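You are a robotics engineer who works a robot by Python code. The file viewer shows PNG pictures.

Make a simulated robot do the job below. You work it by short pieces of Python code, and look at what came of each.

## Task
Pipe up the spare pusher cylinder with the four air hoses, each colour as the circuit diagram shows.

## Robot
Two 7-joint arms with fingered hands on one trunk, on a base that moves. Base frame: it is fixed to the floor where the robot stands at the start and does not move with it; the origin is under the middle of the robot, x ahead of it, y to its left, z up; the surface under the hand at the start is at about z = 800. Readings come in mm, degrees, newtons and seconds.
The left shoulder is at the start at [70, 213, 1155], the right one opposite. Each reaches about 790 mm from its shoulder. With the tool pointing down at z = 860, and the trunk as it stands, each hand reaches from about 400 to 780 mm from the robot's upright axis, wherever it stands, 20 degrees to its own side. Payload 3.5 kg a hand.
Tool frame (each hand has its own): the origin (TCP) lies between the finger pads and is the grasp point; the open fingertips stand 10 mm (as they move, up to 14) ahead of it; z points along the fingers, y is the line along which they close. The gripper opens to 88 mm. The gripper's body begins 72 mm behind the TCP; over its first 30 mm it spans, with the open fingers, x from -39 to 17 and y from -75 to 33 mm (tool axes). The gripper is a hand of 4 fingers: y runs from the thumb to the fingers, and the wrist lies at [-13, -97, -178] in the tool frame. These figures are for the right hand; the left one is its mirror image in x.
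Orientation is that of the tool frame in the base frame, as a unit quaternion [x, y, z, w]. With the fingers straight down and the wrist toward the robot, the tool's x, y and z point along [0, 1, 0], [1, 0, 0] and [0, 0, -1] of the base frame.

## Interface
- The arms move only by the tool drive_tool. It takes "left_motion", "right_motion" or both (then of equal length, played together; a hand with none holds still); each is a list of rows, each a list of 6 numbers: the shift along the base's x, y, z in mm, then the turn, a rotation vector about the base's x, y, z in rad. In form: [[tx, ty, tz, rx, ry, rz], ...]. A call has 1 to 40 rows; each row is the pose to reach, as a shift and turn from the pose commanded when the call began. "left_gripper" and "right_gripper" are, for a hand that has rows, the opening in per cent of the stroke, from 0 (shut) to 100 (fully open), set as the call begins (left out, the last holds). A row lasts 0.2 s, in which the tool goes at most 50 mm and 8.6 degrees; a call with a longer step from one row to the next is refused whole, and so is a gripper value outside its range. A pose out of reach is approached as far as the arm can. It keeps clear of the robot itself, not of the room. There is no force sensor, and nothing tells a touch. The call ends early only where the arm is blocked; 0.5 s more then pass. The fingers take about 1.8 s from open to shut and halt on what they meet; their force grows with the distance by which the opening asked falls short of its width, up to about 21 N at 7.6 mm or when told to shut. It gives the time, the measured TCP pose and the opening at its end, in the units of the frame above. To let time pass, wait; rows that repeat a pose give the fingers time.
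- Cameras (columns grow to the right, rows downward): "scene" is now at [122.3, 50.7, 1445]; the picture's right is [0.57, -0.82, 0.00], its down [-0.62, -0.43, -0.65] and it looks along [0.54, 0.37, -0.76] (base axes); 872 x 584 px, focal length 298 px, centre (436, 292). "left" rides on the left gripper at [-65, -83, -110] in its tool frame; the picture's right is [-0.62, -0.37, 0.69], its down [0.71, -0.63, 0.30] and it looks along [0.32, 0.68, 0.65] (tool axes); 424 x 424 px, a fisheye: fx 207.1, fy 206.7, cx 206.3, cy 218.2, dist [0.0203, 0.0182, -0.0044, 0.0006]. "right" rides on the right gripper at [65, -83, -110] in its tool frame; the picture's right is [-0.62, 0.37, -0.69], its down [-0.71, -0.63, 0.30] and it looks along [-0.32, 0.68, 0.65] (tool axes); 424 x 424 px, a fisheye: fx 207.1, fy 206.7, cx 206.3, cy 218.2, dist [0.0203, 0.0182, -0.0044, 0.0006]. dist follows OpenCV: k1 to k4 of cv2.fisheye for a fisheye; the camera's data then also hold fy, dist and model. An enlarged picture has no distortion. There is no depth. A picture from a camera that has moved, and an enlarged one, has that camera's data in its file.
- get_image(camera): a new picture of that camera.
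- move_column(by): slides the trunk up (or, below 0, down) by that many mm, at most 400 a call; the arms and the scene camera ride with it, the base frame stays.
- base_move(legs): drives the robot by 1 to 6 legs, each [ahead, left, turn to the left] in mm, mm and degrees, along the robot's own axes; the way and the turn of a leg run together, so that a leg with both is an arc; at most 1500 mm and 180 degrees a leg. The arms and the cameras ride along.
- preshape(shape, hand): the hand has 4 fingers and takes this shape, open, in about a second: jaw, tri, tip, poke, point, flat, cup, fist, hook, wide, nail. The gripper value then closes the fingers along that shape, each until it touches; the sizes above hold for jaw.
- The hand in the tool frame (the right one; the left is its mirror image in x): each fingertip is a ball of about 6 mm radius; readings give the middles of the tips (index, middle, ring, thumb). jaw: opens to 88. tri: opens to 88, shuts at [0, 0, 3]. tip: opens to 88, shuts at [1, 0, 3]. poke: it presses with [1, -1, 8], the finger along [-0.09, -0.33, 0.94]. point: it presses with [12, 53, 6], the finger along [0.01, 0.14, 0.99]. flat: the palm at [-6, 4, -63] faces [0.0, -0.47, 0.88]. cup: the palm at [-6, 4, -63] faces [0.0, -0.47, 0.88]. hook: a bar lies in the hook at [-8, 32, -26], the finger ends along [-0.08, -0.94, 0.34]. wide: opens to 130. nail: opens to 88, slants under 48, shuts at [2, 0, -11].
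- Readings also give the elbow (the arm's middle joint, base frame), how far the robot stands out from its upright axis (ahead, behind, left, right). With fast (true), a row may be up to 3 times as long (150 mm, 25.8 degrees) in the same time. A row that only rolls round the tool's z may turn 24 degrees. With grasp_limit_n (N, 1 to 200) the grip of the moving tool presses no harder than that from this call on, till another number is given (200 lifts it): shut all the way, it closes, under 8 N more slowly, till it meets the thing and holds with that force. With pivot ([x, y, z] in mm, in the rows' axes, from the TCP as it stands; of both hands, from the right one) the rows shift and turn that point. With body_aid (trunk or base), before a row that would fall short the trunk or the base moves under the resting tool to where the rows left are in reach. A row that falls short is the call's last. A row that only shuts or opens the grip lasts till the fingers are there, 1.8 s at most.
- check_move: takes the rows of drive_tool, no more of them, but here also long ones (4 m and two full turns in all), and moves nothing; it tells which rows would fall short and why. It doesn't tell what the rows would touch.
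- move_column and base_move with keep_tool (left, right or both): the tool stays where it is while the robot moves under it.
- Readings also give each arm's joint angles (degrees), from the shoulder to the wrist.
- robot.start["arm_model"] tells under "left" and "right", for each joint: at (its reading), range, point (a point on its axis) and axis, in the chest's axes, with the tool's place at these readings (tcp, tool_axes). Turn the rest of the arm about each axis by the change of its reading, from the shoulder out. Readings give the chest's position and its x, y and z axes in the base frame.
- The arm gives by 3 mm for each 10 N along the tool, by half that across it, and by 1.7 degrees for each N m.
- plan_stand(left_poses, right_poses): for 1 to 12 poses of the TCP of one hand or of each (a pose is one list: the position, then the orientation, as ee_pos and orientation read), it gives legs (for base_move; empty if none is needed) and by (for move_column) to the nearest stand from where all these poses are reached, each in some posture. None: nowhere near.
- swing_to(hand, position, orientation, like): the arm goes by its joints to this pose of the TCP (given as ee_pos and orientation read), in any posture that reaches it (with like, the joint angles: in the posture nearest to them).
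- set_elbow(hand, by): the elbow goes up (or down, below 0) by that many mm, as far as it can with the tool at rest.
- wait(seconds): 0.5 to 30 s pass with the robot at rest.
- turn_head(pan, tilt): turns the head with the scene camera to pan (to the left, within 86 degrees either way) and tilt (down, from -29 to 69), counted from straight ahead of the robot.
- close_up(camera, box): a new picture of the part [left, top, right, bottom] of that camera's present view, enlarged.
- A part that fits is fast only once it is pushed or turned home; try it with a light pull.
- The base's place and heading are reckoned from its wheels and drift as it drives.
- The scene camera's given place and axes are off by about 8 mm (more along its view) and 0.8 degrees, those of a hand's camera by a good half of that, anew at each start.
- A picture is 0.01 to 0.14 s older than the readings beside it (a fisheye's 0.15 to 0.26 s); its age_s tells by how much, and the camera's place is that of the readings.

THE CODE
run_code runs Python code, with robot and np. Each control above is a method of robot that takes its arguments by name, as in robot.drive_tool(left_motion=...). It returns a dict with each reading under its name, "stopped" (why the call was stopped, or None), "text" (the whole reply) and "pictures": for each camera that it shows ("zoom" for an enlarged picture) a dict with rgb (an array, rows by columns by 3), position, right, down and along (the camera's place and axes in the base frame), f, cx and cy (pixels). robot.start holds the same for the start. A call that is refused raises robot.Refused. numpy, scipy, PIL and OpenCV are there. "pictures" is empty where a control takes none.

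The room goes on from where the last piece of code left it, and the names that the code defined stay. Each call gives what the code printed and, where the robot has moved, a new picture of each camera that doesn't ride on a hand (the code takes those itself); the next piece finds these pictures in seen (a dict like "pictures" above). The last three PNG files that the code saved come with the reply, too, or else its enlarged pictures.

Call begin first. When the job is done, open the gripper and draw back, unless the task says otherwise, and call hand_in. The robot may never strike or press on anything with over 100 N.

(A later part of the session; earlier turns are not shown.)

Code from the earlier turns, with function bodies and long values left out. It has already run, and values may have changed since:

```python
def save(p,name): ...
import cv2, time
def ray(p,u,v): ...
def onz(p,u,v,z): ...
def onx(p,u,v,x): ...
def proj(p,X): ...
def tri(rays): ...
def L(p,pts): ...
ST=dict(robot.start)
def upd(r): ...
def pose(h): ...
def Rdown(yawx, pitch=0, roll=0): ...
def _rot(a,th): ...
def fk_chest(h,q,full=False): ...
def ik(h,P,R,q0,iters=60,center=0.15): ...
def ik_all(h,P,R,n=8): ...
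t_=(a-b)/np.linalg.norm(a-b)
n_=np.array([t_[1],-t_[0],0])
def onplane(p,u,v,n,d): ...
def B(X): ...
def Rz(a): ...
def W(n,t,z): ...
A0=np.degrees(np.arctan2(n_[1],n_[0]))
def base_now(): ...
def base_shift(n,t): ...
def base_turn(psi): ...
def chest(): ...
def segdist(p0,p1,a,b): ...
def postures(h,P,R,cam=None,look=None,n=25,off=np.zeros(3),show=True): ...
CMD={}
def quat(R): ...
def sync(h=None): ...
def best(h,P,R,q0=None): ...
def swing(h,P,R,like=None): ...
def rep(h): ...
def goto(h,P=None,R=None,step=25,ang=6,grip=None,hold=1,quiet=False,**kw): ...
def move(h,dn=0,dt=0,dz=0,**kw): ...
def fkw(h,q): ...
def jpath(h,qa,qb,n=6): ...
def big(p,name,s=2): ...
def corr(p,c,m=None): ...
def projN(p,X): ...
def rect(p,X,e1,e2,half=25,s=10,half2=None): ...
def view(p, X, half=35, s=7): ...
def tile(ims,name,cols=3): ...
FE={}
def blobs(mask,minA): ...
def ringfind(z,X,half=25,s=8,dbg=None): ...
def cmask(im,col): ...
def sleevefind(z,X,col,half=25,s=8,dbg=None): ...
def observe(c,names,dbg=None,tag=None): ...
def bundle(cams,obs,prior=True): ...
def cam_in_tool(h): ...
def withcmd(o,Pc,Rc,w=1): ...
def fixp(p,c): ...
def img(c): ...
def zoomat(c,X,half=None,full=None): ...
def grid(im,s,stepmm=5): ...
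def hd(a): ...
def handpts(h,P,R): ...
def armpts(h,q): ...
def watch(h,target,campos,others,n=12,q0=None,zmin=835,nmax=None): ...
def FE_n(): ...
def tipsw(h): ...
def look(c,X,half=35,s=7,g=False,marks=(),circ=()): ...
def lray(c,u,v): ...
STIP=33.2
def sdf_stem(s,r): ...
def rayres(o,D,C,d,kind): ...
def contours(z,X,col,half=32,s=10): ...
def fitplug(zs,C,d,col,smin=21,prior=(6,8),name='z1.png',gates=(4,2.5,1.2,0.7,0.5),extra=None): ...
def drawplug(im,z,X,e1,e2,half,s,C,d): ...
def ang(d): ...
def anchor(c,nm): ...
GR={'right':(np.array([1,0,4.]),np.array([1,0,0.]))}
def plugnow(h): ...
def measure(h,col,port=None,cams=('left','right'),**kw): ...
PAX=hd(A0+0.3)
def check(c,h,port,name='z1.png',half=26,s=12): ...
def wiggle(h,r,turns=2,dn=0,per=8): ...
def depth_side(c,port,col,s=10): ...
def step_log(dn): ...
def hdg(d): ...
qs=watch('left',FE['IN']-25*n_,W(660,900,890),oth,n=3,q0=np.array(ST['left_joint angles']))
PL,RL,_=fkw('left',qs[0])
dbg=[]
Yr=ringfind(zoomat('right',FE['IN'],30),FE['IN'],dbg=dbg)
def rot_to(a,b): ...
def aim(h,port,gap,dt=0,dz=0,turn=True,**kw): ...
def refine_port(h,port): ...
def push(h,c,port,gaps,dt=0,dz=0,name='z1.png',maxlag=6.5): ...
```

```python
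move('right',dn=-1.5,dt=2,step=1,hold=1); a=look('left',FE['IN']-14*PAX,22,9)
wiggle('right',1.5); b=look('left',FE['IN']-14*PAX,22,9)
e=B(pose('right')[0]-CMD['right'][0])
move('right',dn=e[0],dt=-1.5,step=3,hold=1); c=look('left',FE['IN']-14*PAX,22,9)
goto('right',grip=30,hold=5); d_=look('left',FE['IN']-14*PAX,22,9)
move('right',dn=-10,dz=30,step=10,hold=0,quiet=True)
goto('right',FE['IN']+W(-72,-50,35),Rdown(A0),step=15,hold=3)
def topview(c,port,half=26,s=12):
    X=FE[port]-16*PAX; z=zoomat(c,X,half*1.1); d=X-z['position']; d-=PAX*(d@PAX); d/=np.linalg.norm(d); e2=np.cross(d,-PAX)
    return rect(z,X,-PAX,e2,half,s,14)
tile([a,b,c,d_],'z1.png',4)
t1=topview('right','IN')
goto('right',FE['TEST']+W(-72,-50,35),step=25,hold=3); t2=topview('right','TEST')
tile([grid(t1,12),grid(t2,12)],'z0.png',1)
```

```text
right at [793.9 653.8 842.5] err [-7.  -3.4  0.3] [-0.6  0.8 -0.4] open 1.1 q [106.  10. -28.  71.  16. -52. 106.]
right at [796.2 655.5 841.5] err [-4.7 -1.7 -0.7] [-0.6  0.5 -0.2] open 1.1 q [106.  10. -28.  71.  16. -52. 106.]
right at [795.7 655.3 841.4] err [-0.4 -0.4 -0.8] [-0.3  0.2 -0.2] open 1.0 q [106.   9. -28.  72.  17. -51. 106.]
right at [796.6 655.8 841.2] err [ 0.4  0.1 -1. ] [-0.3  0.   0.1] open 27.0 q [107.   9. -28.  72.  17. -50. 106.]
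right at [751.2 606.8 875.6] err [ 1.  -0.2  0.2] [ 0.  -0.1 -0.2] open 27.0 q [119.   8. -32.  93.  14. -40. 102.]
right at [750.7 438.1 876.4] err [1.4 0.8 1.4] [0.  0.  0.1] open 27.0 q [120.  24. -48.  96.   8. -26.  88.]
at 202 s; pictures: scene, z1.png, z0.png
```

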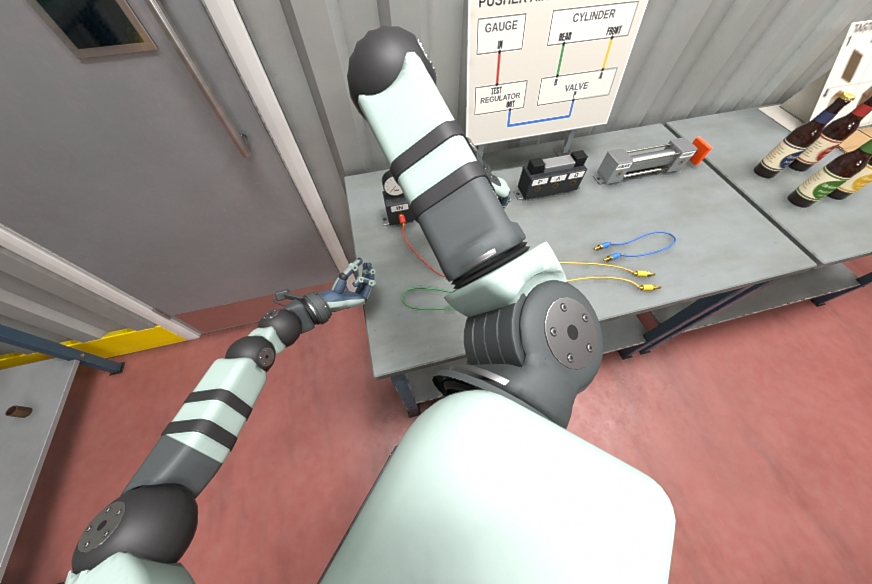

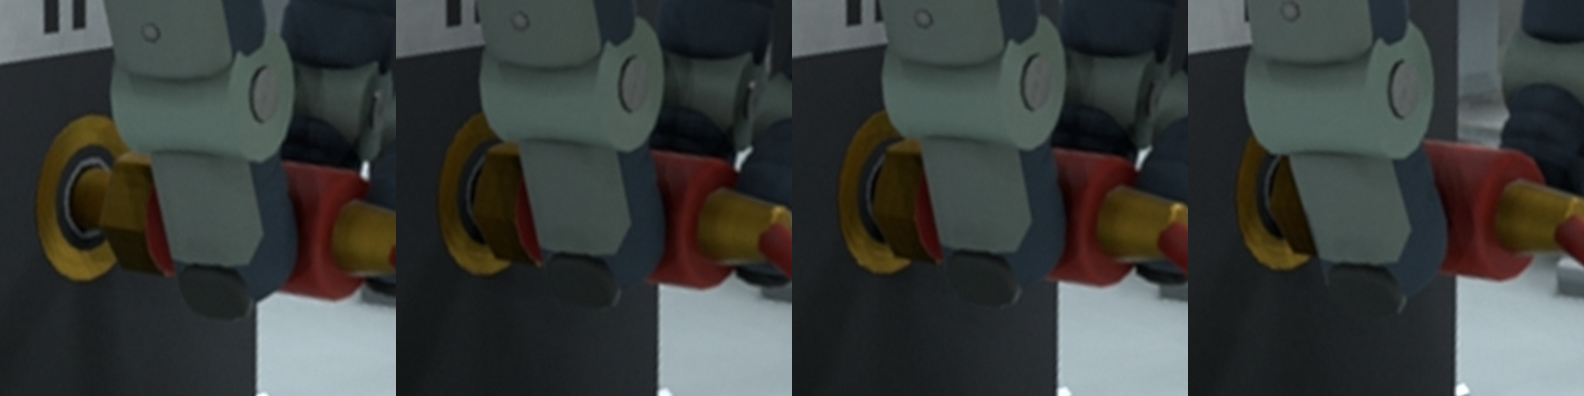

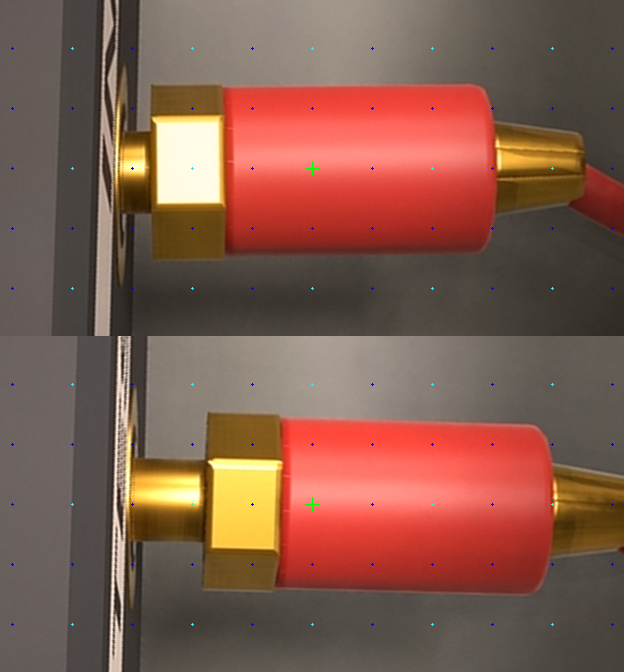

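```python
def regrip(h,port,show,xoff=3.5,zt=1.0):
    # show = stem length still showing
    C=FE[port]-(show+17.2)*PAX; sx=1 if h=='right' else -1
    R=Rdown(hdg(PAX)+(0 if h=='right' else 180))
    GR[h]=(np.array([sx*xoff,0,zt]),np.array([sx*1.,0,0])); P=C-R@GR[h][0]
    goto(h,P+W(-8,0,35),R,step=25,hold=0,quiet=True)
    goto(h,P,R,step=8,hold=1,quiet=True)
    goto(h,grip=0,hold=8); print(ST[h+'_fingertips'])
regrip('right','IN',2.5)
ims=[look('left',FE['IN']-14*PAX,22,9)]
for k in range(3):
    wiggle('right',1.5,dn=(5,3,2)[k],turns=2); ims.append(look('left',FE['IN']-14*PAX,22,9)); print(ST['right_fingertips'])
    if B(pose('right')[0]-CMD['right'][0])[0]<-7: break
tile(ims,'z1.png',4)
```

```text
right at [799.3 657.  841.1] err [ 0.3  0.1 -0.3] [0.  0.  0.1] open 8.3 q [106.  10. -28.  70.  16. -52. 102.]
[[6.9, 9.7, 3.2], [-6.1, 9.2, 3.4], [-20.8, -3.6, -54.7], [-0.3, -11.3, 2.6]]
right at [801.  656.3 841.1] err [-3.  -0.6 -0.3] [-0.2  0.6  0. ] open 8.2 q [105.  11. -28.  68.  16. -53. 102.]
[[8.5, 8.5, 2.9], [-6.1, 9.2, 3.4], [-20.8, -3.6, -54.7], [-0.7, -11.0, 2.3]]
right at [802.6 657.  840.6] err [-4.3  0.1 -0.8] [-0.3  0.4  0.1] open 7.7 q [105.  11. -28.  67.  16. -54. 102.]
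[[8.5, 8.5, 2.9], [-6.1, 9.2, 3.4], [-20.8, -3.6, -54.7], [0.4, -12.1, 2.0]]
right at [803.  657.1 840.6] err [-5.9  0.1 -0.8] [-0.1  0.6  0. ] open 7.6 q [105.  11. -28.  67.  16. -54. 101.]
[[8.5, 8.5, 2.9], [-6.1, 9.2, 3.4], [-20.8, -3.6, -54.7], [0.4, -12.1, 2.0]]
at 220 s; pictures: scene, z1.png
```

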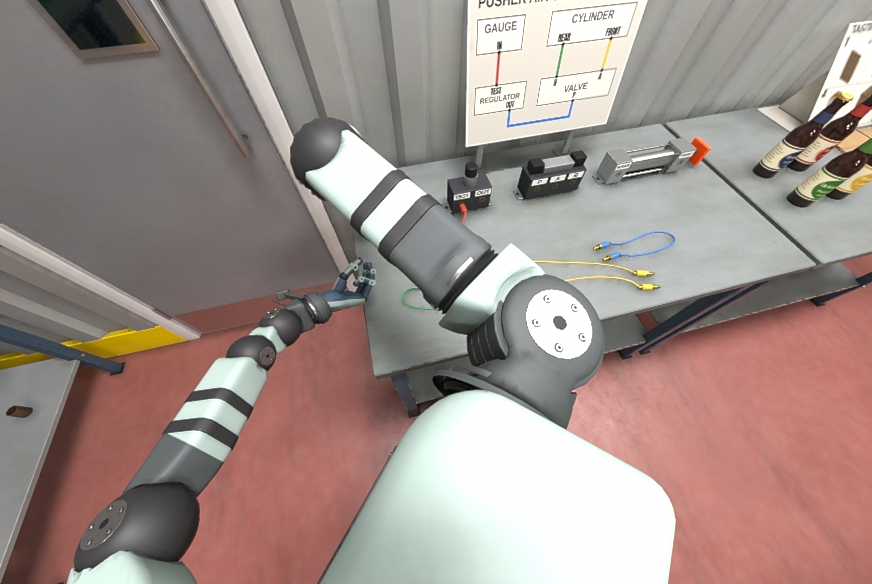

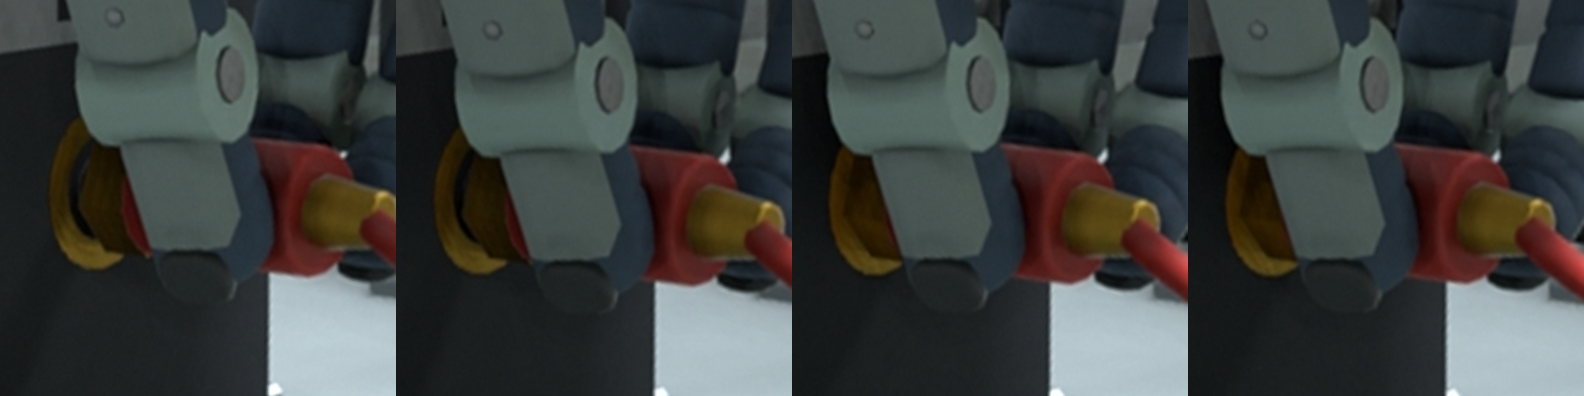

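```python
move('right',dn=-6,step=3,hold=2); ims=[look('left',FE['IN']-14*PAX,22,9)]
move('right',dn=-2,step=1,hold=2); ims.append(look('left',FE['IN']-14*PAX,22,9))
move('right',dn=-1.5,step=1,hold=2); ims.append(look('left',FE['IN']-14*PAX,22,9))
move('right',dn=3,step=3,hold=0,quiet=True)
goto('right',grip=30,hold=5)
move('right',dn=-10,dz=30,step=10,hold=0,quiet=True)
goto('right',FE['IN']+W(-75,-50,35),Rdown(A0),step=15,hold=3); ims.append(look('left',FE['IN']-14*PAX,22,9))
tile(ims,'z1.png',4); tile([grid(topview('right','IN'),12)],'z0.png')
```

```text
right at [801.8 656.6 841.1] err [-1.1 -0.4 -0.3] [-0.1  0.1  0.2] open 7.6 q [106.  11. -27.  69.  17. -53. 102.]
right at [801.6 656.2 841.5] err [ 0.6 -0.7  0.1] [-0.1 -0.   0.2] open 7.6 q [106.  11. -27.  69.  17. -53. 102.]
right at [800.5 657.  840.9] err [ 1.   0.1 -0.5] [0.  0.  0.3] open 7.7 q [106.  10. -27.  71.  17. -52. 102.]
right at [802.6 657.9 841.8] err [0.1 1.  0.4] [ 0.  -0.1  0.1] open 26.1 q [106.  11. -27.  69.  17. -53. 102.]
right at [748.9 606.7 875.8] err [ 1.8 -0.3  0.4] [-0.1 -0.  -0. ] open 26.1 q [119.   8. -32.  94.  14. -40. 102.]
at 230 s; pictures: scene, z1.png, z0.png
```

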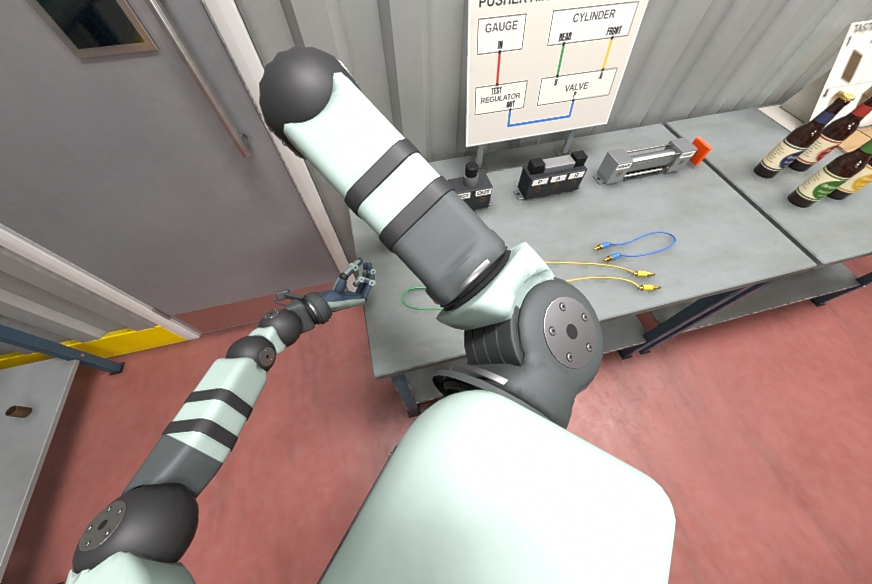

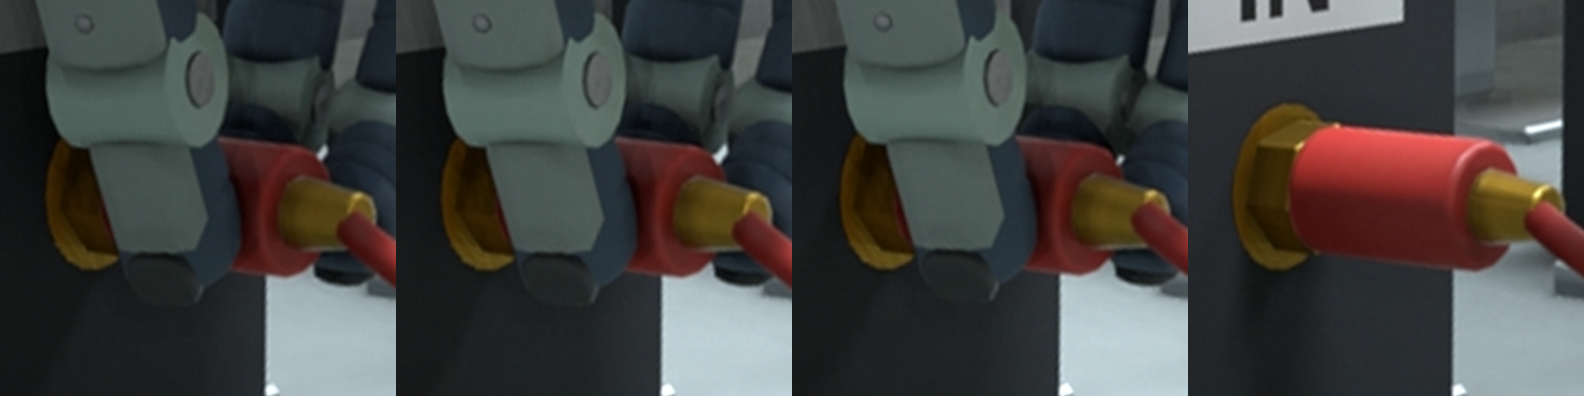

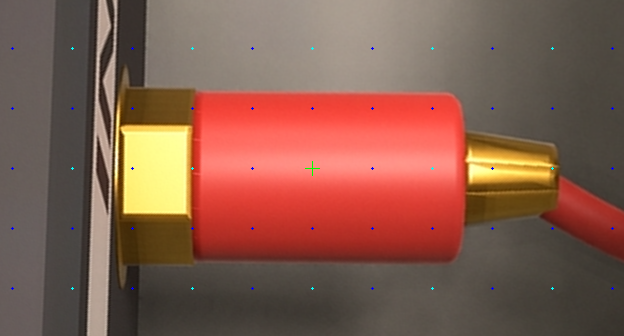

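```python
regrip('right','TEST',6.1)
ims=[look('left',FE['TEST']-14*PAX,22,9)]
for k in range(5):
    wiggle('right',1.5,dn=(5,3,2,2,2)[k],turns=2); ims.append(look('left',FE['TEST']-14*PAX,22,9)); print(ST['right_fingertips'])
    if B(pose('right')[0]-CMD['right'][0])[0]<-6: break
tile(ims,'z1.png',3)
```

```text
right at [794.5 487.4 841.1] err [-0.   0.2  0.1] [-0.   0.2  0.1] open 7.9 q [110.  24. -40.  81.   9. -35.  93.]
[[6.8, 9.2, 4.1], [-7.3, 8.0, 3.0], [-20.9, -3.9, -54.1], [-0.4, -10.3, 2.5]]
right at [795.9 487.2 840.1] err [-3.6  0.  -0.9] [-0.2  0.7 -0.2] open 7.0 q [110.  25. -39.  80.   9. -36.  93.]
[[5.3, 8.8, 2.6], [-7.5, 8.2, 2.7], [-20.9, -3.9, -54.1], [-0.4, -10.3, 2.5]]
right at [797.4 485.6 840.6] err [-5.1 -1.6 -0.4] [-0.2  0.8 -0.3] open 7.6 q [109.  25. -39.  78.   9. -37.  92.]
[[5.3, 8.8, 2.6], [-7.9, 8.8, 2.6], [-20.9, -3.9, -54.1], [-1.6, -11.0, 1.5]]
right at [801.5 486.5 838.4] err [-3.  -0.7 -2.6] [-0.1  0.6  0. ] open 7.7 q [109.  25. -39.  78.   9. -37.  92.]
[[6.9, 7.9, 3.1], [-10.6, 8.0, 3.0], [-20.9, -3.9, -54.1], [-1.6, -11.0, 1.5]]
right at [802.1 488.  836.9] err [-4.4  0.9 -4.1] [0.1 0.7 0.1] open 6.8 q [108.  26. -39.  77.   9. -37.  92.]
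[[6.2, 7.0, 2.8], [-7.7, 6.9, 3.2], [-20.9, -3.9, -54.1], [-0.5, -10.2, 2.1]]
right at [802.7 486.  836. ] err [-5.7 -1.2 -5. ] [-0.1  0.8  0. ] open 6.8 q [108.  26. -38.  77.  10. -38.  92.]
[[6.2, 7.0, 2.8], [-7.7, 6.9, 3.2], [-20.9, -3.9, -54.1], [-0.5, -9.8, 1.0]]
at 256 s; pictures: scene, z1.png
```

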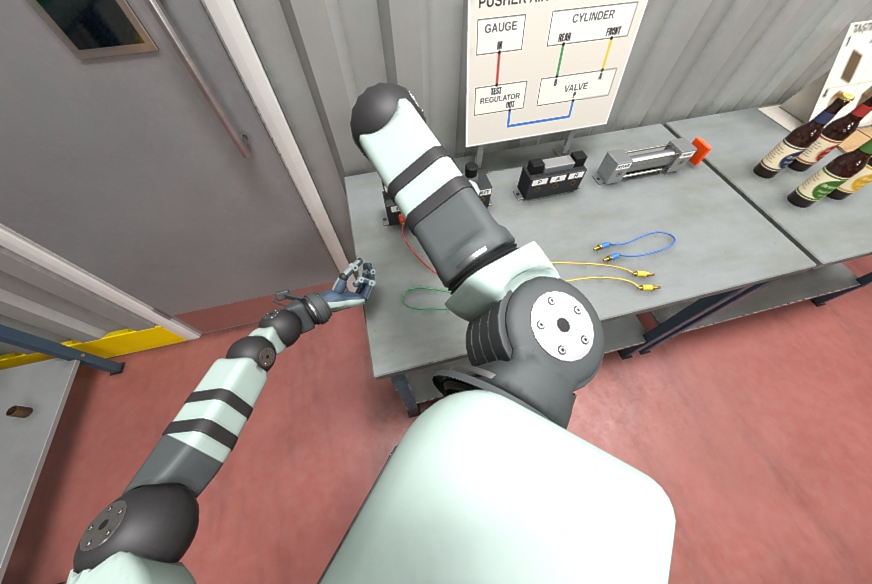

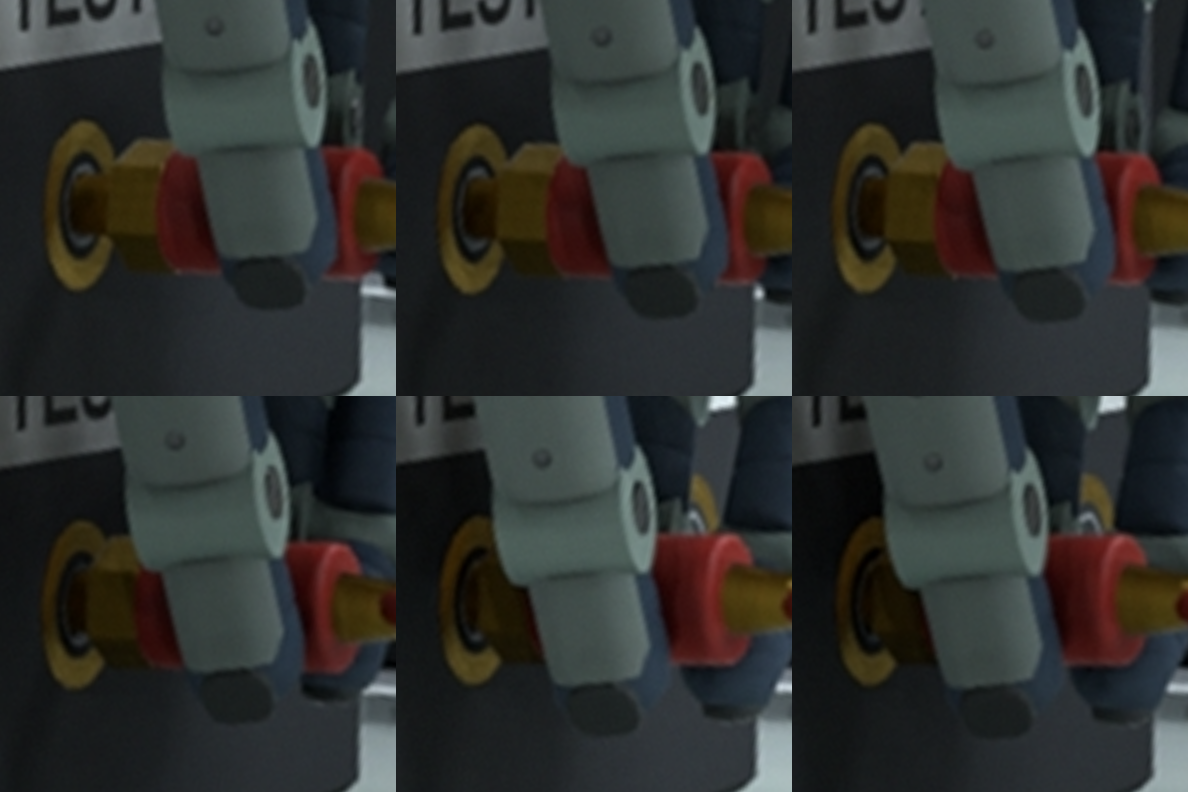

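```python
def release(h,grip=30):
    e=B(pose(h)[0]-CMD[h][0])
    move(h,dn=min(e[0],0),step=4,hold=0,quiet=True)
    goto(h,grip=grip,hold=5,quiet=True)
    move(h,dn=-6,dz=34,step=10,hold=0,quiet=True)
def inspect(h,port):
    sx=1 if h=='right' else -1
    goto(h,FE[port]+W(-75,-50*sx,35),Rdown(hdg(PAX)+(0 if h=='right' else 180)),step=20,hold=3,quiet=True)
    return grid(topview(h,port),12)
release('right'); tile([inspect('right','TEST'),look('left',FE['TEST']-14*PAX,22,8)],'z0.png')
```

```text
at 262 s; pictures: scene, z0.png
```

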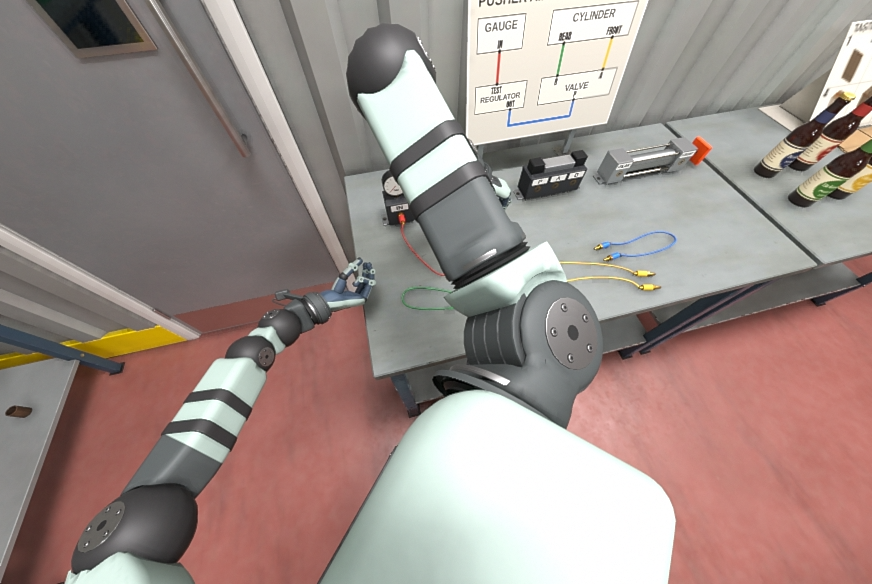

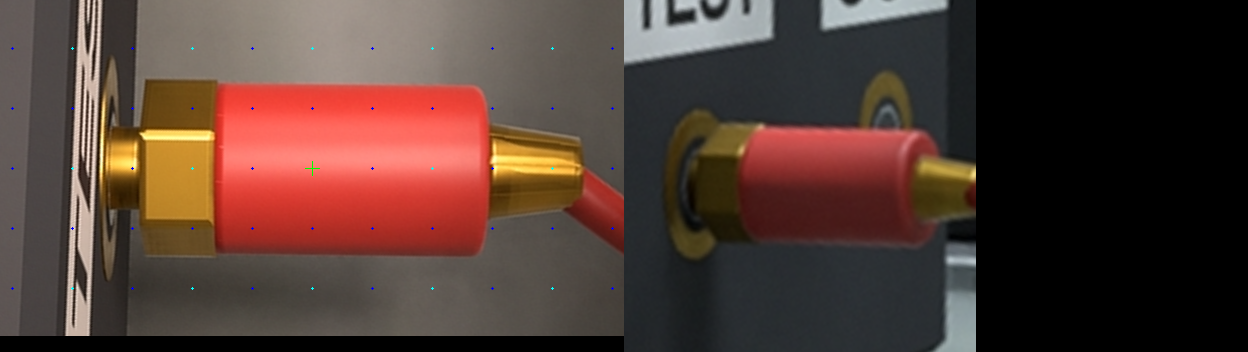

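```python
regrip('right','TEST',2.7,zt=1.5)
ims=[look('left',FE['TEST']-14*PAX,22,9)]
move('right',dz=1,hold=0,quiet=True)
for k in range(4):
    wiggle('right',2,dn=(4,2.5,2,1.5)[k],turns=1); ims.append(look('left',FE['TEST']-14*PAX,22,9)); print(ST['right_fingertips'])
    if B(pose('right')[0]-CMD['right'][0])[0]<-5.5: break
tile(ims,'z1.png',3)
```

```text
right at [798.2 486.9 840.5] err [ 0.4 -0.3 -1. ] [0.1 0.2 0.1] open 6.9 q [110.  25. -39.  80.  10. -36.  92.]
[[3.0, 7.3, 4.8], [-6.3, 8.7, 2.6], [-21.1, -3.6, -55.0], [0.2, -11.4, 1.3]]
right at [800.4 486.9 841.2] err [-1.5 -0.3 -1.3] [-0.   0.5 -0.1] open 6.9 q [110.  25. -39.  79.  10. -37.  92.]
[[3.0, 7.3, 4.8], [-9.5, 8.7, 3.2], [-21.4, -3.3, -55.6], [-2.0, -11.2, 1.6]]
right at [801.8 487.1 842.4] err [-2.6 -0.1 -0.1] [-0.1  0.6 -0.1] open 5.7 q [110.  25. -39.  78.  10. -37.  91.]
[[7.3, 8.6, 4.0], [-6.8, 9.4, 2.4], [-21.4, -3.3, -55.6], [-2.9, -11.7, 1.9]]
right at [802.1 486.8 842.2] err [-4.3 -0.4 -0.3] [-0.2  0.9 -0.1] open 5.4 q [110.  26. -38.  78.  10. -38.  91.]
[[9.2, 8.2, 3.6], [-10.0, 8.0, 3.4], [-21.4, -3.3, -55.6], [-1.2, -11.3, 1.3]]
right at [803.1 486.3 839.6] err [-4.8 -0.9 -2.9] [-0.2  0.9 -0.1] open 5.4 q [109.  26. -38.  77.  10. -38.  91.]
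[[9.8, 8.6, 4.0], [-6.3, 8.2, 2.9], [-21.4, -3.3, -55.6], [0.7, -10.8, 1.9]]
at 278 s; pictures: scene, z1.png
```

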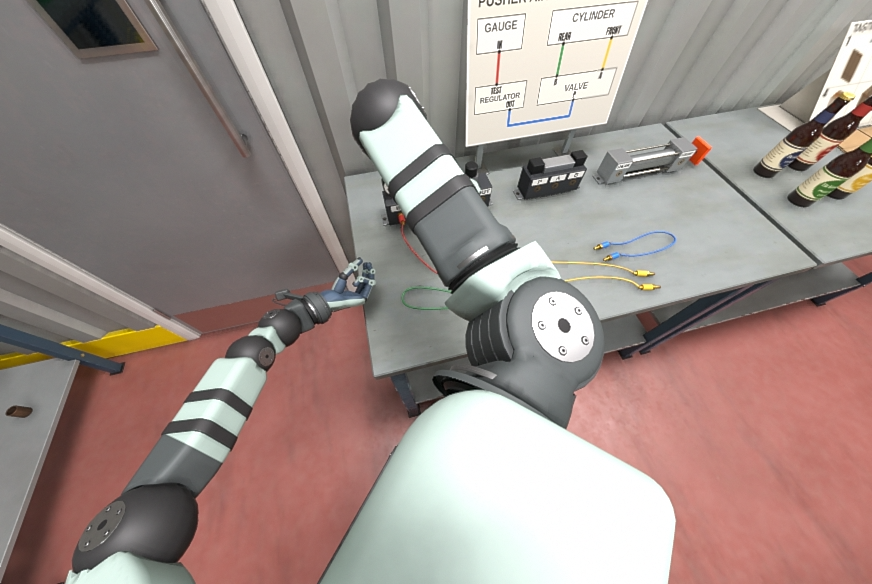

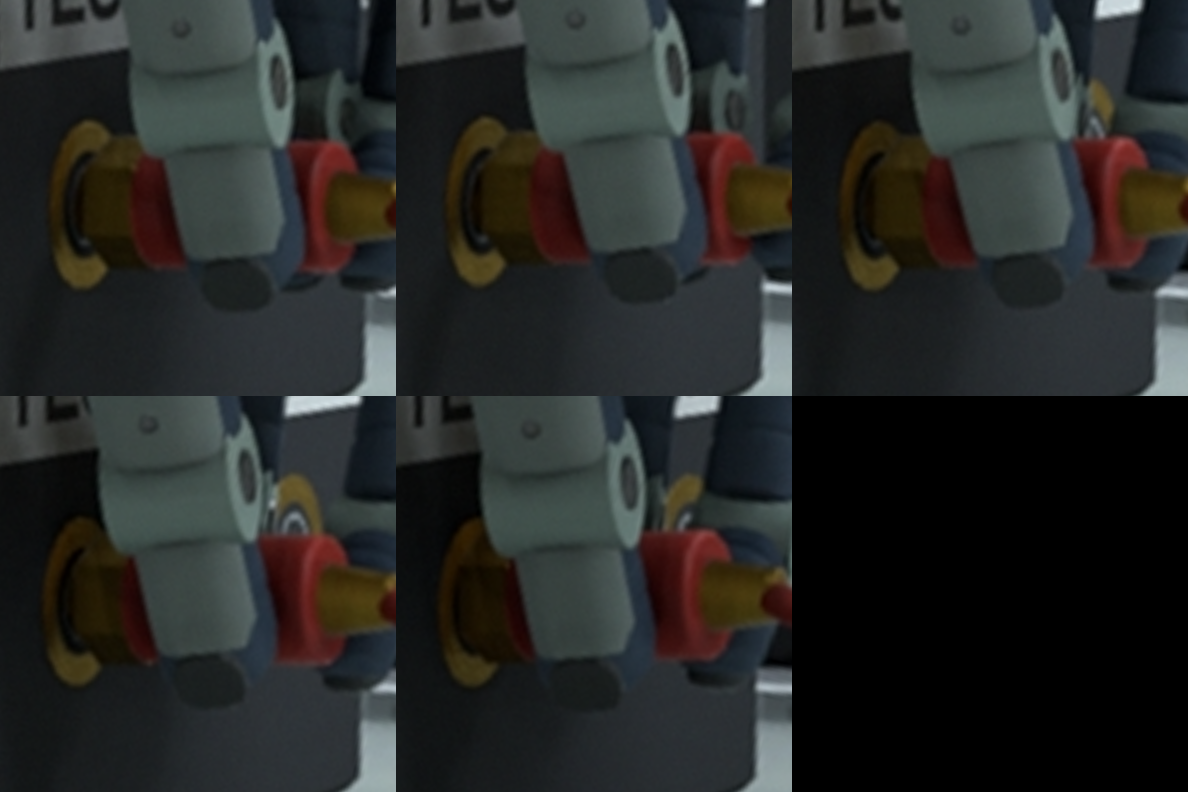

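```python
release('right'); tile([inspect('right','TEST'),look('left',FE['TEST']-14*PAX,22,8)],'z0.png')
```

```text
at 284 s; pictures: scene, z0.png
```

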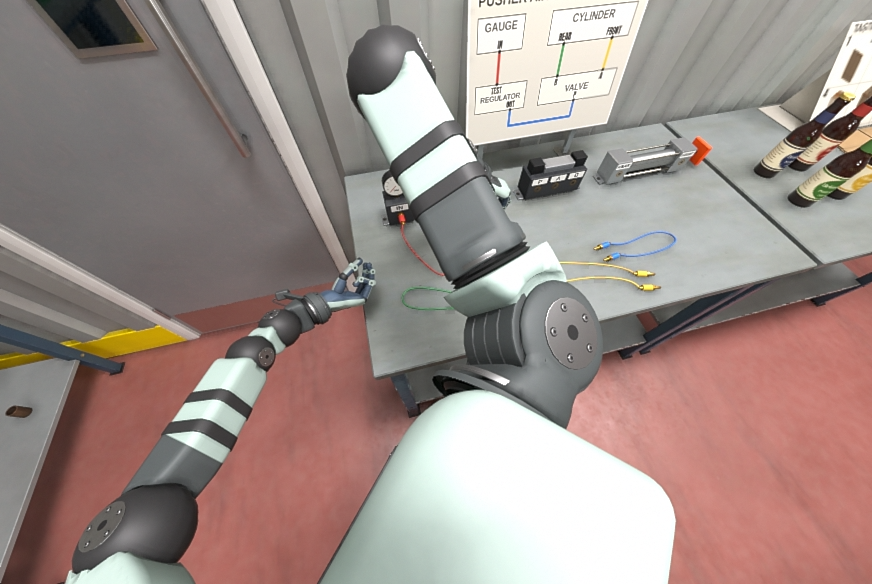

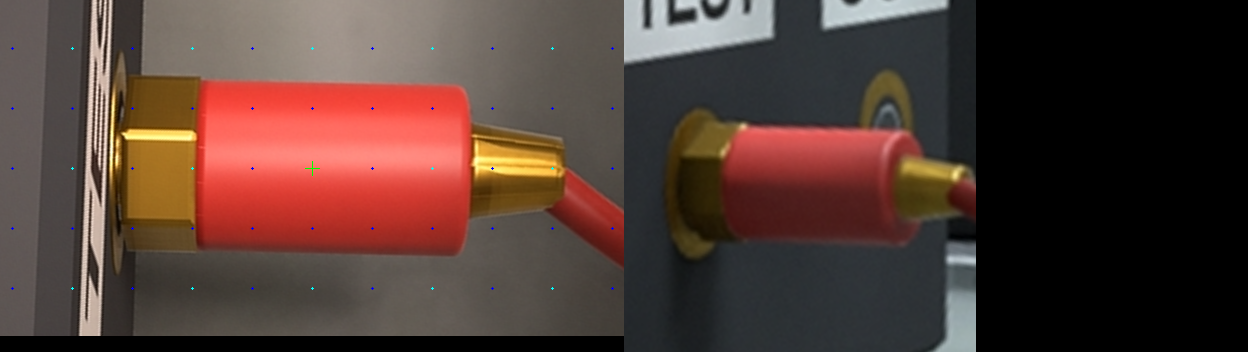

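```python
regrip('right','TEST',0.5,zt=1.5,xoff=4.5)
move('right',dz=0.5,dt=0.7,hold=0,quiet=True)
for k in range(2):
    wiggle('right',1.5,dn=(5,3)[k],turns=1); print(ST['right_fingertips'])
def pulltest(h,extra=2.5):
    e=B(pose(h)[0]-CMD[h][0])
    move(h,dn=min(e[0],0)-1,step=3,hold=1,quiet=True)
    move(h,dn=-extra,step=1.5,hold=2); move(h,dn=extra,step=3,hold=1,quiet=True)
pulltest('right')
release('right'); tile([inspect('right','TEST'),look('left',FE['TEST']-14*PAX,22,8)],'z0.png')
```

```text
right at [798.  487.4 840. ] err [-1.1  0.2 -1.5] [-0.   0.2  0.1] open 7.6 q [110.  25. -39.  80.  10. -36.  92.]
[[8.1, 9.9, 2.8], [-8.2, 7.2, 1.9], [-21.2, -3.6, -55.1], [-0.5, -10.4, 1.6]]
right at [799.1 488.6 841.4] err [-4.9  0.7 -0.6] [-0.2  0.7 -0.2] open 6.3 q [110.  25. -39.  78.  10. -37.  92.]
[[8.1, 9.9, 2.8], [-6.8, 6.8, 1.5], [-21.2, -3.6, -55.1], [-0.5, -10.4, 1.6]]
right at [800.2 487.1 839.5] err [-6.9 -0.9 -2.5] [-0.2  0.8 -0.5] open 6.3 q [109.  26. -38.  77.  10. -38.  92.]
[[8.1, 9.9, 2.8], [-6.8, 6.8, 1.5], [-21.2, -3.6, -55.1], [-1.1, -9.5, 1.7]]
right at [799.9 488.  840.1] err [ 3.2  0.1 -1.9] [-0.   0.2  0. ] open 6.2 q [110.  25. -39.  80.  11. -36.  92.]
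at 303 s; pictures: scene, z0.png
```

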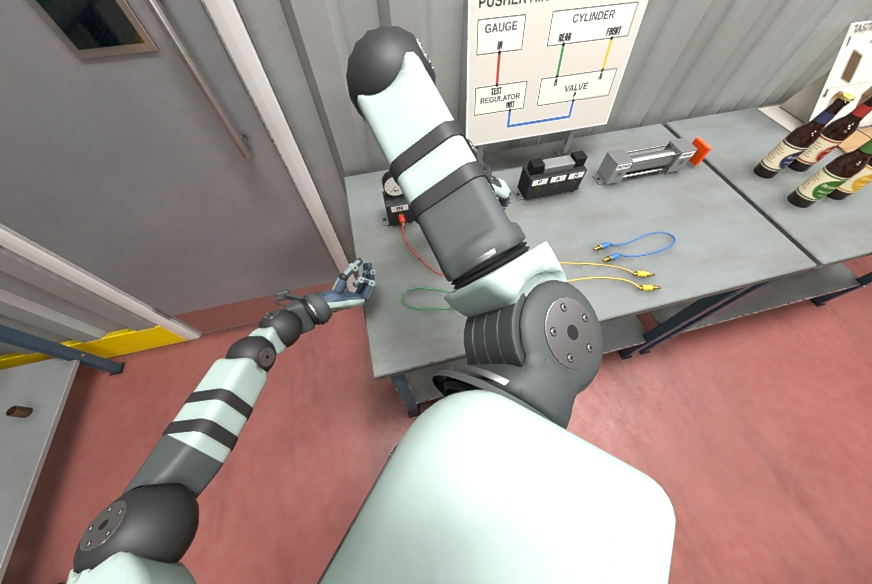

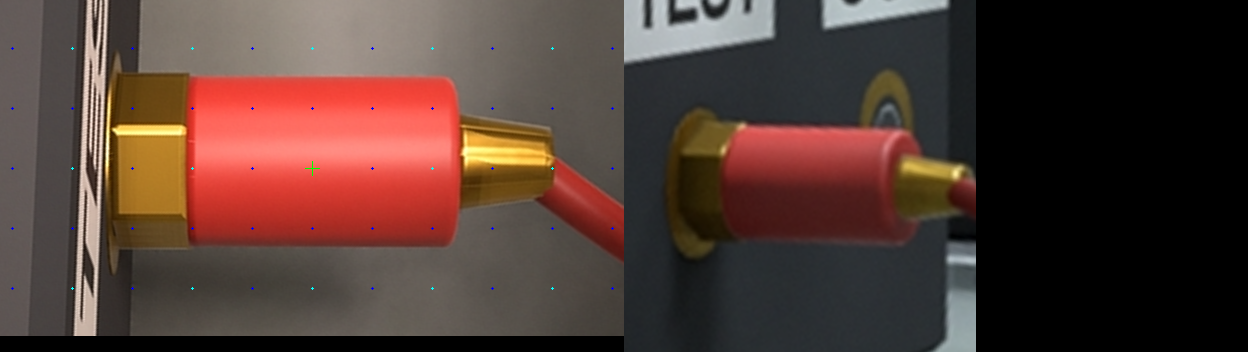

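```python
goto('right',W(700,430,930),Rdown(60),step=25,hold=0)
move('left',dz=30,dn=-30,dt=-60,hold=0)
def base_shift2(n,t):
    x0,y0,h0=ST['robot x, y, heading']; old={h:CMD[h] for h in CMD}
    base_shift(n,t); x1,y1,h1=ST['robot x, y, heading']; Rr=Rz(h1-h0)
    for h in old:
        P=Rr@(old[h][0]-[x0,y0,0])+[x1,y1,0]; CMD[h]=(P,Rr@old[h][1]); rep(h)
    print(base_now())
base_shift2(118,470)
f=img('right'); big(f,'z0.png')
```

```text
right at [699.8 430.4 930.8] err [-0.2  0.4  0.8] [-0.2 -0.1  0. ] open 26.3 q [136.  20. -68. 124. -16.  16.  32.]
left at [605.4 709.4 936.9] err [ 0.6 -0.5  0.7] [0.1 0.  0.4] open 6.1 q [ 66.  -9.  83.  72.  11. -18.  96.]
left at [613.9 483.5 936.5] err [-2.8 -2.1  0.3] [-0. -0.  0.] open 6.1 q [ 66.  -9.  83.  72.  11. -18.  96.]
right at [708.4 202.9 930.7] err [-4.  -3.   0.7] [-0.2 -0.1 -0.4] open 26.3 q [136.  20. -68. 124. -16.  15.  32.]
(array([122.  , 468.42]), np.float64(45.67579715878168))
(camera off its command by [-2.6 -2.4  0.8] )
at 309 s; pictures: scene, z0.png
```

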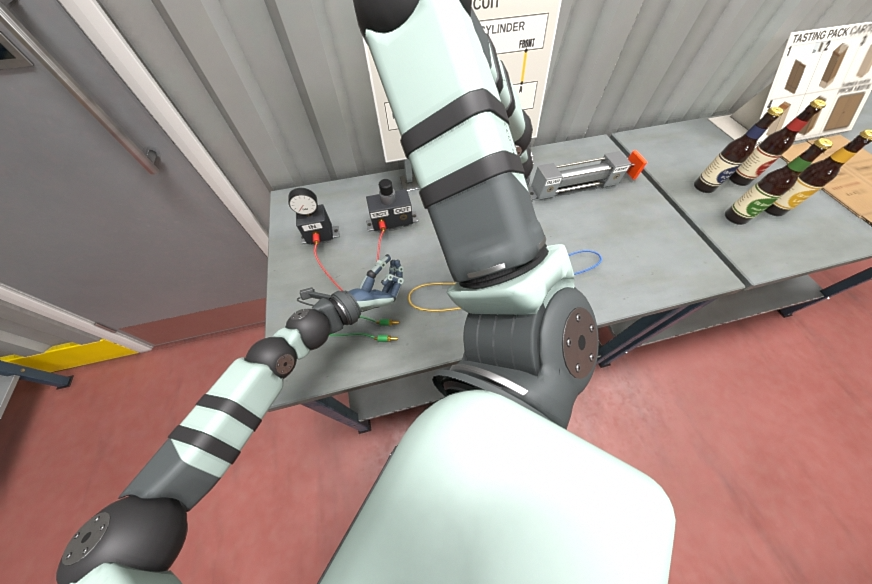

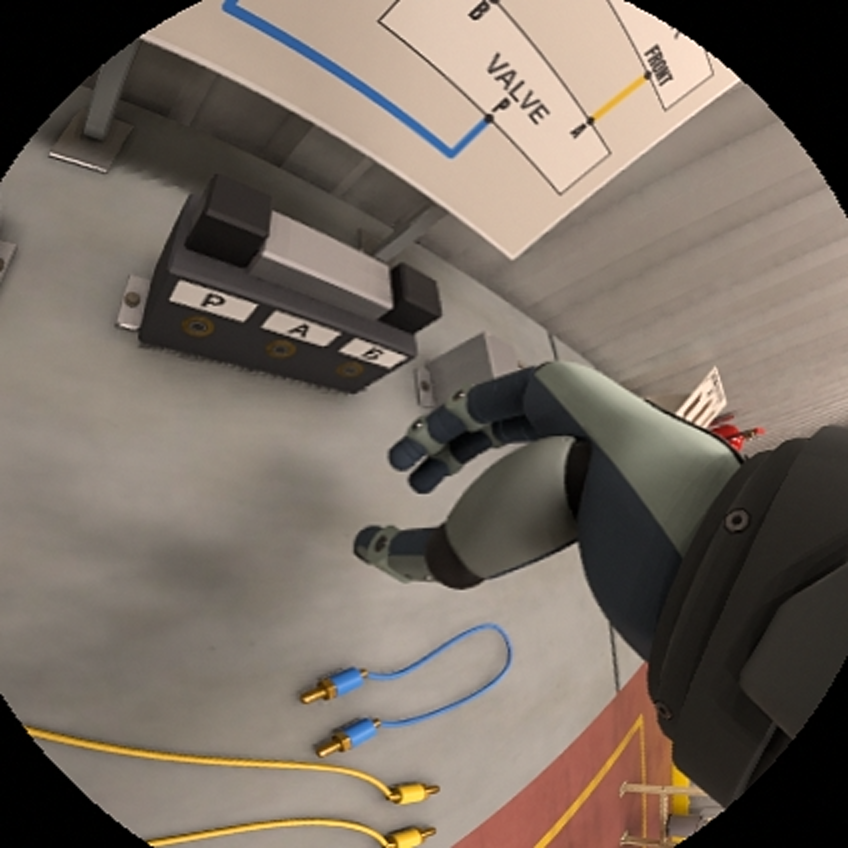

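```python
for h in CMD: CMD[h]=(pose(h)[0],CMD[h][1])
f=img('right')
for nm,(u,v,z) in dict(P=(198,326,840),A=(281,349,840),B=(349,370,840),b2=(347,682,809),b1=(360,732,809),y2=(412,793,809),y1=(410,838,809)).items():
    FE[nm]=onz(f,u/2-.25,v/2-.25,z); print(nm,B(FE[nm]))
FE['OUT']=FE['P']+166*t_
OBS=[]; dbg=[]; names=['OUT','P','A','B','b1','b2']
print(observe('right',names,dbg,0))
errs=[]
for k,(n,t,z,yw) in enumerate([(690,330,880,40),(700,400,870,15),(700,250,870,20),(650,170,880,60),(630,130,870,100)]):
    goto('right',W(n,t,z),Rdown(yw),hold=3); errs.append(pose('right')[0]-CMD['right'][0])
    print('   ',observe('right',names,dbg,k+1))
tile(dbg,'z0.png',8); print(B(np.mean(errs,axis=0)))
def locate(obs):
    for nm in sorted({o['nm'] for o in obs}):
        rs=[ray(o['p'],*o['uv']) for o in obs if o['nm']==nm]
        if len(rs)>1:
            X,r=tri(rs); FE[nm]=X; print(nm,B(X),np.round(r,1))
locate(OBS)
```

```text
P [821.55 260.39 840.  ]
A [821.28 205.21 840.  ]
B [820.05 151.69 840.  ]
b2 [610.29 154.24 809.  ]
b1 [572.64 149.53 809.  ]
y2 [506.72 112.19 809.  ]
y1 [468.23 120.73 809.  ]
['P', 'A', 'B', 'b1', 'b2']
right at [690.6 330.4 879.3] err [ 0.6  0.4 -0.7] [-0.2 -0.2 -0.2] open 26.3 q [123.   0. -41. 125.   4.   0.  82.]
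    ['OUT', 'P', 'A', 'B', 'b1']
right at [700.3 400.1 869.8] err [ 0.3  0.1 -0.2] [-0.1  0.1 -0.1] open 26.3 q [121.  -2. -31. 108.   9. -32. 108.]
    ['OUT', 'P']
right at [698.9 248.9 870. ] err [-1.1 -1.1  0. ] [-0.2 -0.  -0.5] open 26.3 q [121.  13. -47. 115.   4. -10.  88.]
    ['P', 'A', 'B']
right at [650.4 169.7 878.9] err [ 0.4 -0.3 -1.1] [-0.3 -0.2 -0.4] open 26.3 q [130.  31. -70. 130. -23.  32.  24.]
    ['P', 'A', 'B', 'b1', 'b2']
right at [630.5 128.  869.2] err [ 0.5 -2.  -0.8] [-0.1 -0.3 -0.3] open 26.3 q [142.  56. -96. 117. -68.  20. -45.]
    ['P', 'A', 'B', 'b1', 'b2']
[ 0.13 -0.56 -0.56]
A [820.9  203.07 838.63] [1.4 0.3 0.7 0.9 0.4]
B [820.71 147.61 838.21] [1.1 0.2 0.4 0.8 0.3]
OUT [820.41 423.57 842.32] [0.1 0.1]
P [820.61 258.58 839.61] [1.6 0.1 0.8 0.9 0.9 1. ]
b1 [572.06 145.52 806.95] [1.5 1.6 1.  0.5]
b2 [610.1  151.09 807.36] [1.1 1.3 0.3]
at 319 s; pictures: scene, z0.png
```

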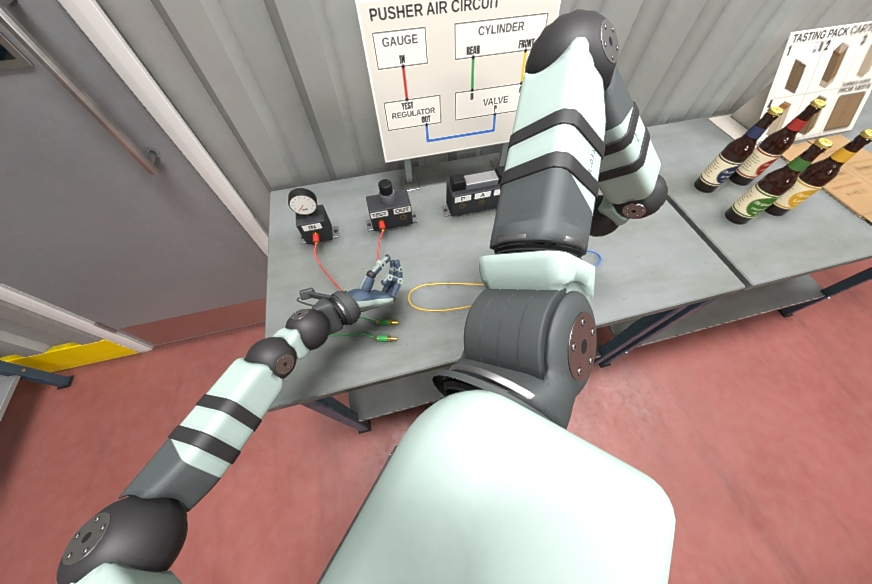

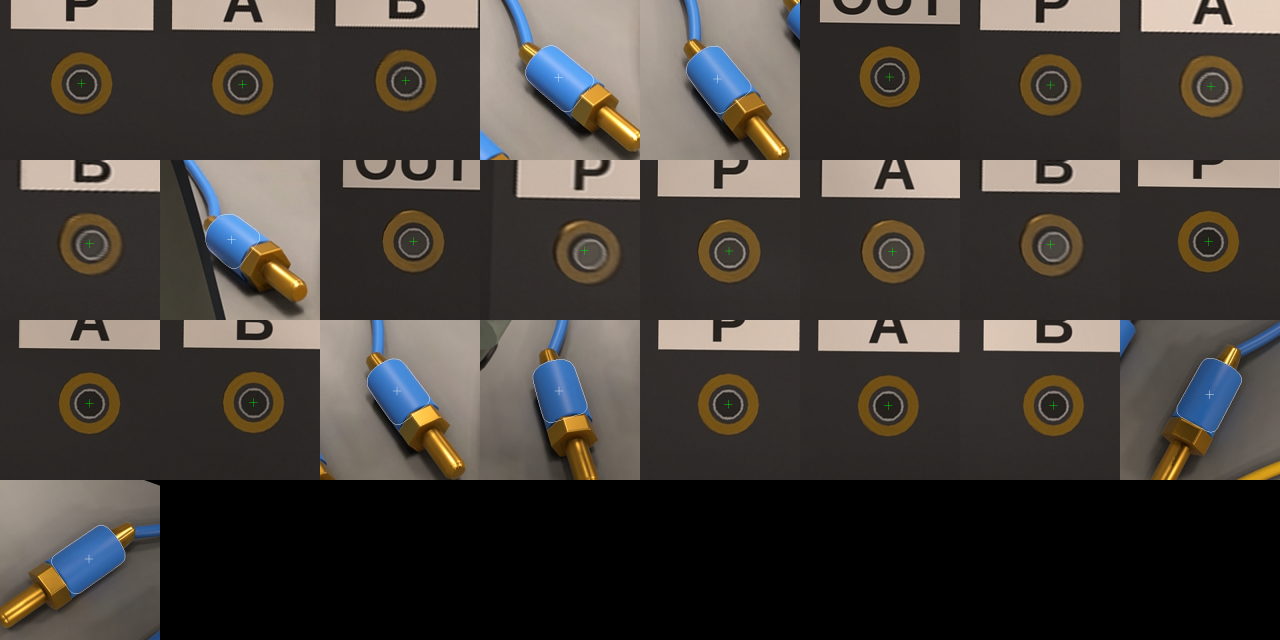

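```python
PAX=hd(A0); FE['OUT'][2]=840.3; FE['P'][2]=839.6
def Rpick(h,d): return Rdown(hdg(d)+(0 if h=='right' else 180))
def survey(h,C,d,col,name='z1.png',zh=42):
    R=Rpick(h,d); sx=1 if h=='right' else -1; zs=[]
    for off in((-45*sx,75,-zh-5),(0,-25,-zh)):
        goto(h,C+R@np.array(off,float),R,hold=3,quiet=True); zs.append(zoomat(h,C+12*d,35))
    C,d=fitplug(zs,C,d,col,name=name); print('plug',B(C),ang(d),np.round(ST[h+'_joint angles'])); return C,d
Cb,db=survey('right',FE['b2'],hd(108),'b')
oth=[];qr=ST['right_joint angles']
for Pq,Rq in(CMD['right'],(FE['P']-18*n_,Rdown(A0)),(FE['P']-100*n_,Rdown(A0))):
    q,e,m=best('right',Pq,Rq,qr); print(q.round(),e,m); oth+=armpts('right',q)
qs=watch('left',FE['P']-25*n_,W(650,540,900),oth,n=2,q0=np.array(ST['left_joint angles']),zmin=850)
```

```text
plug [610.41 151.76 803.72] (np.float64(97.9), np.float64(2.0)) [ 146.   62. -101.  122.  -76.   18.  -64.]
[ 150.   62. -103.  122.  -74.   17.  -65.] 2.5776155819154743e-13 9.905939679739078
[114.  29. -30.  80.  24. -34.  84.] 6.148555841259604e-13 52.15249334320109
[121.  24. -33. 104.  21. -20.  92.] 8.038873388460929e-14 40.17775692333974
4.4 [ 59. -14.  86.  67.  15. -22.  88.] cam [589. 584. 909.] tcp [601. 432. 923.] elbow [ 258.  766. 1010.] dir [ 0.44 -0.18  0.88]
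10.7 [ 63. -14.  85.  58.  13.   1. -34.] cam [563. 564. 980.] tcp [651. 515. 865.] elbow [ 265.  772. 1027.] dir [ 0.57 -0.02  0.82]
at 322 s; pictures: scene, z1.png
```

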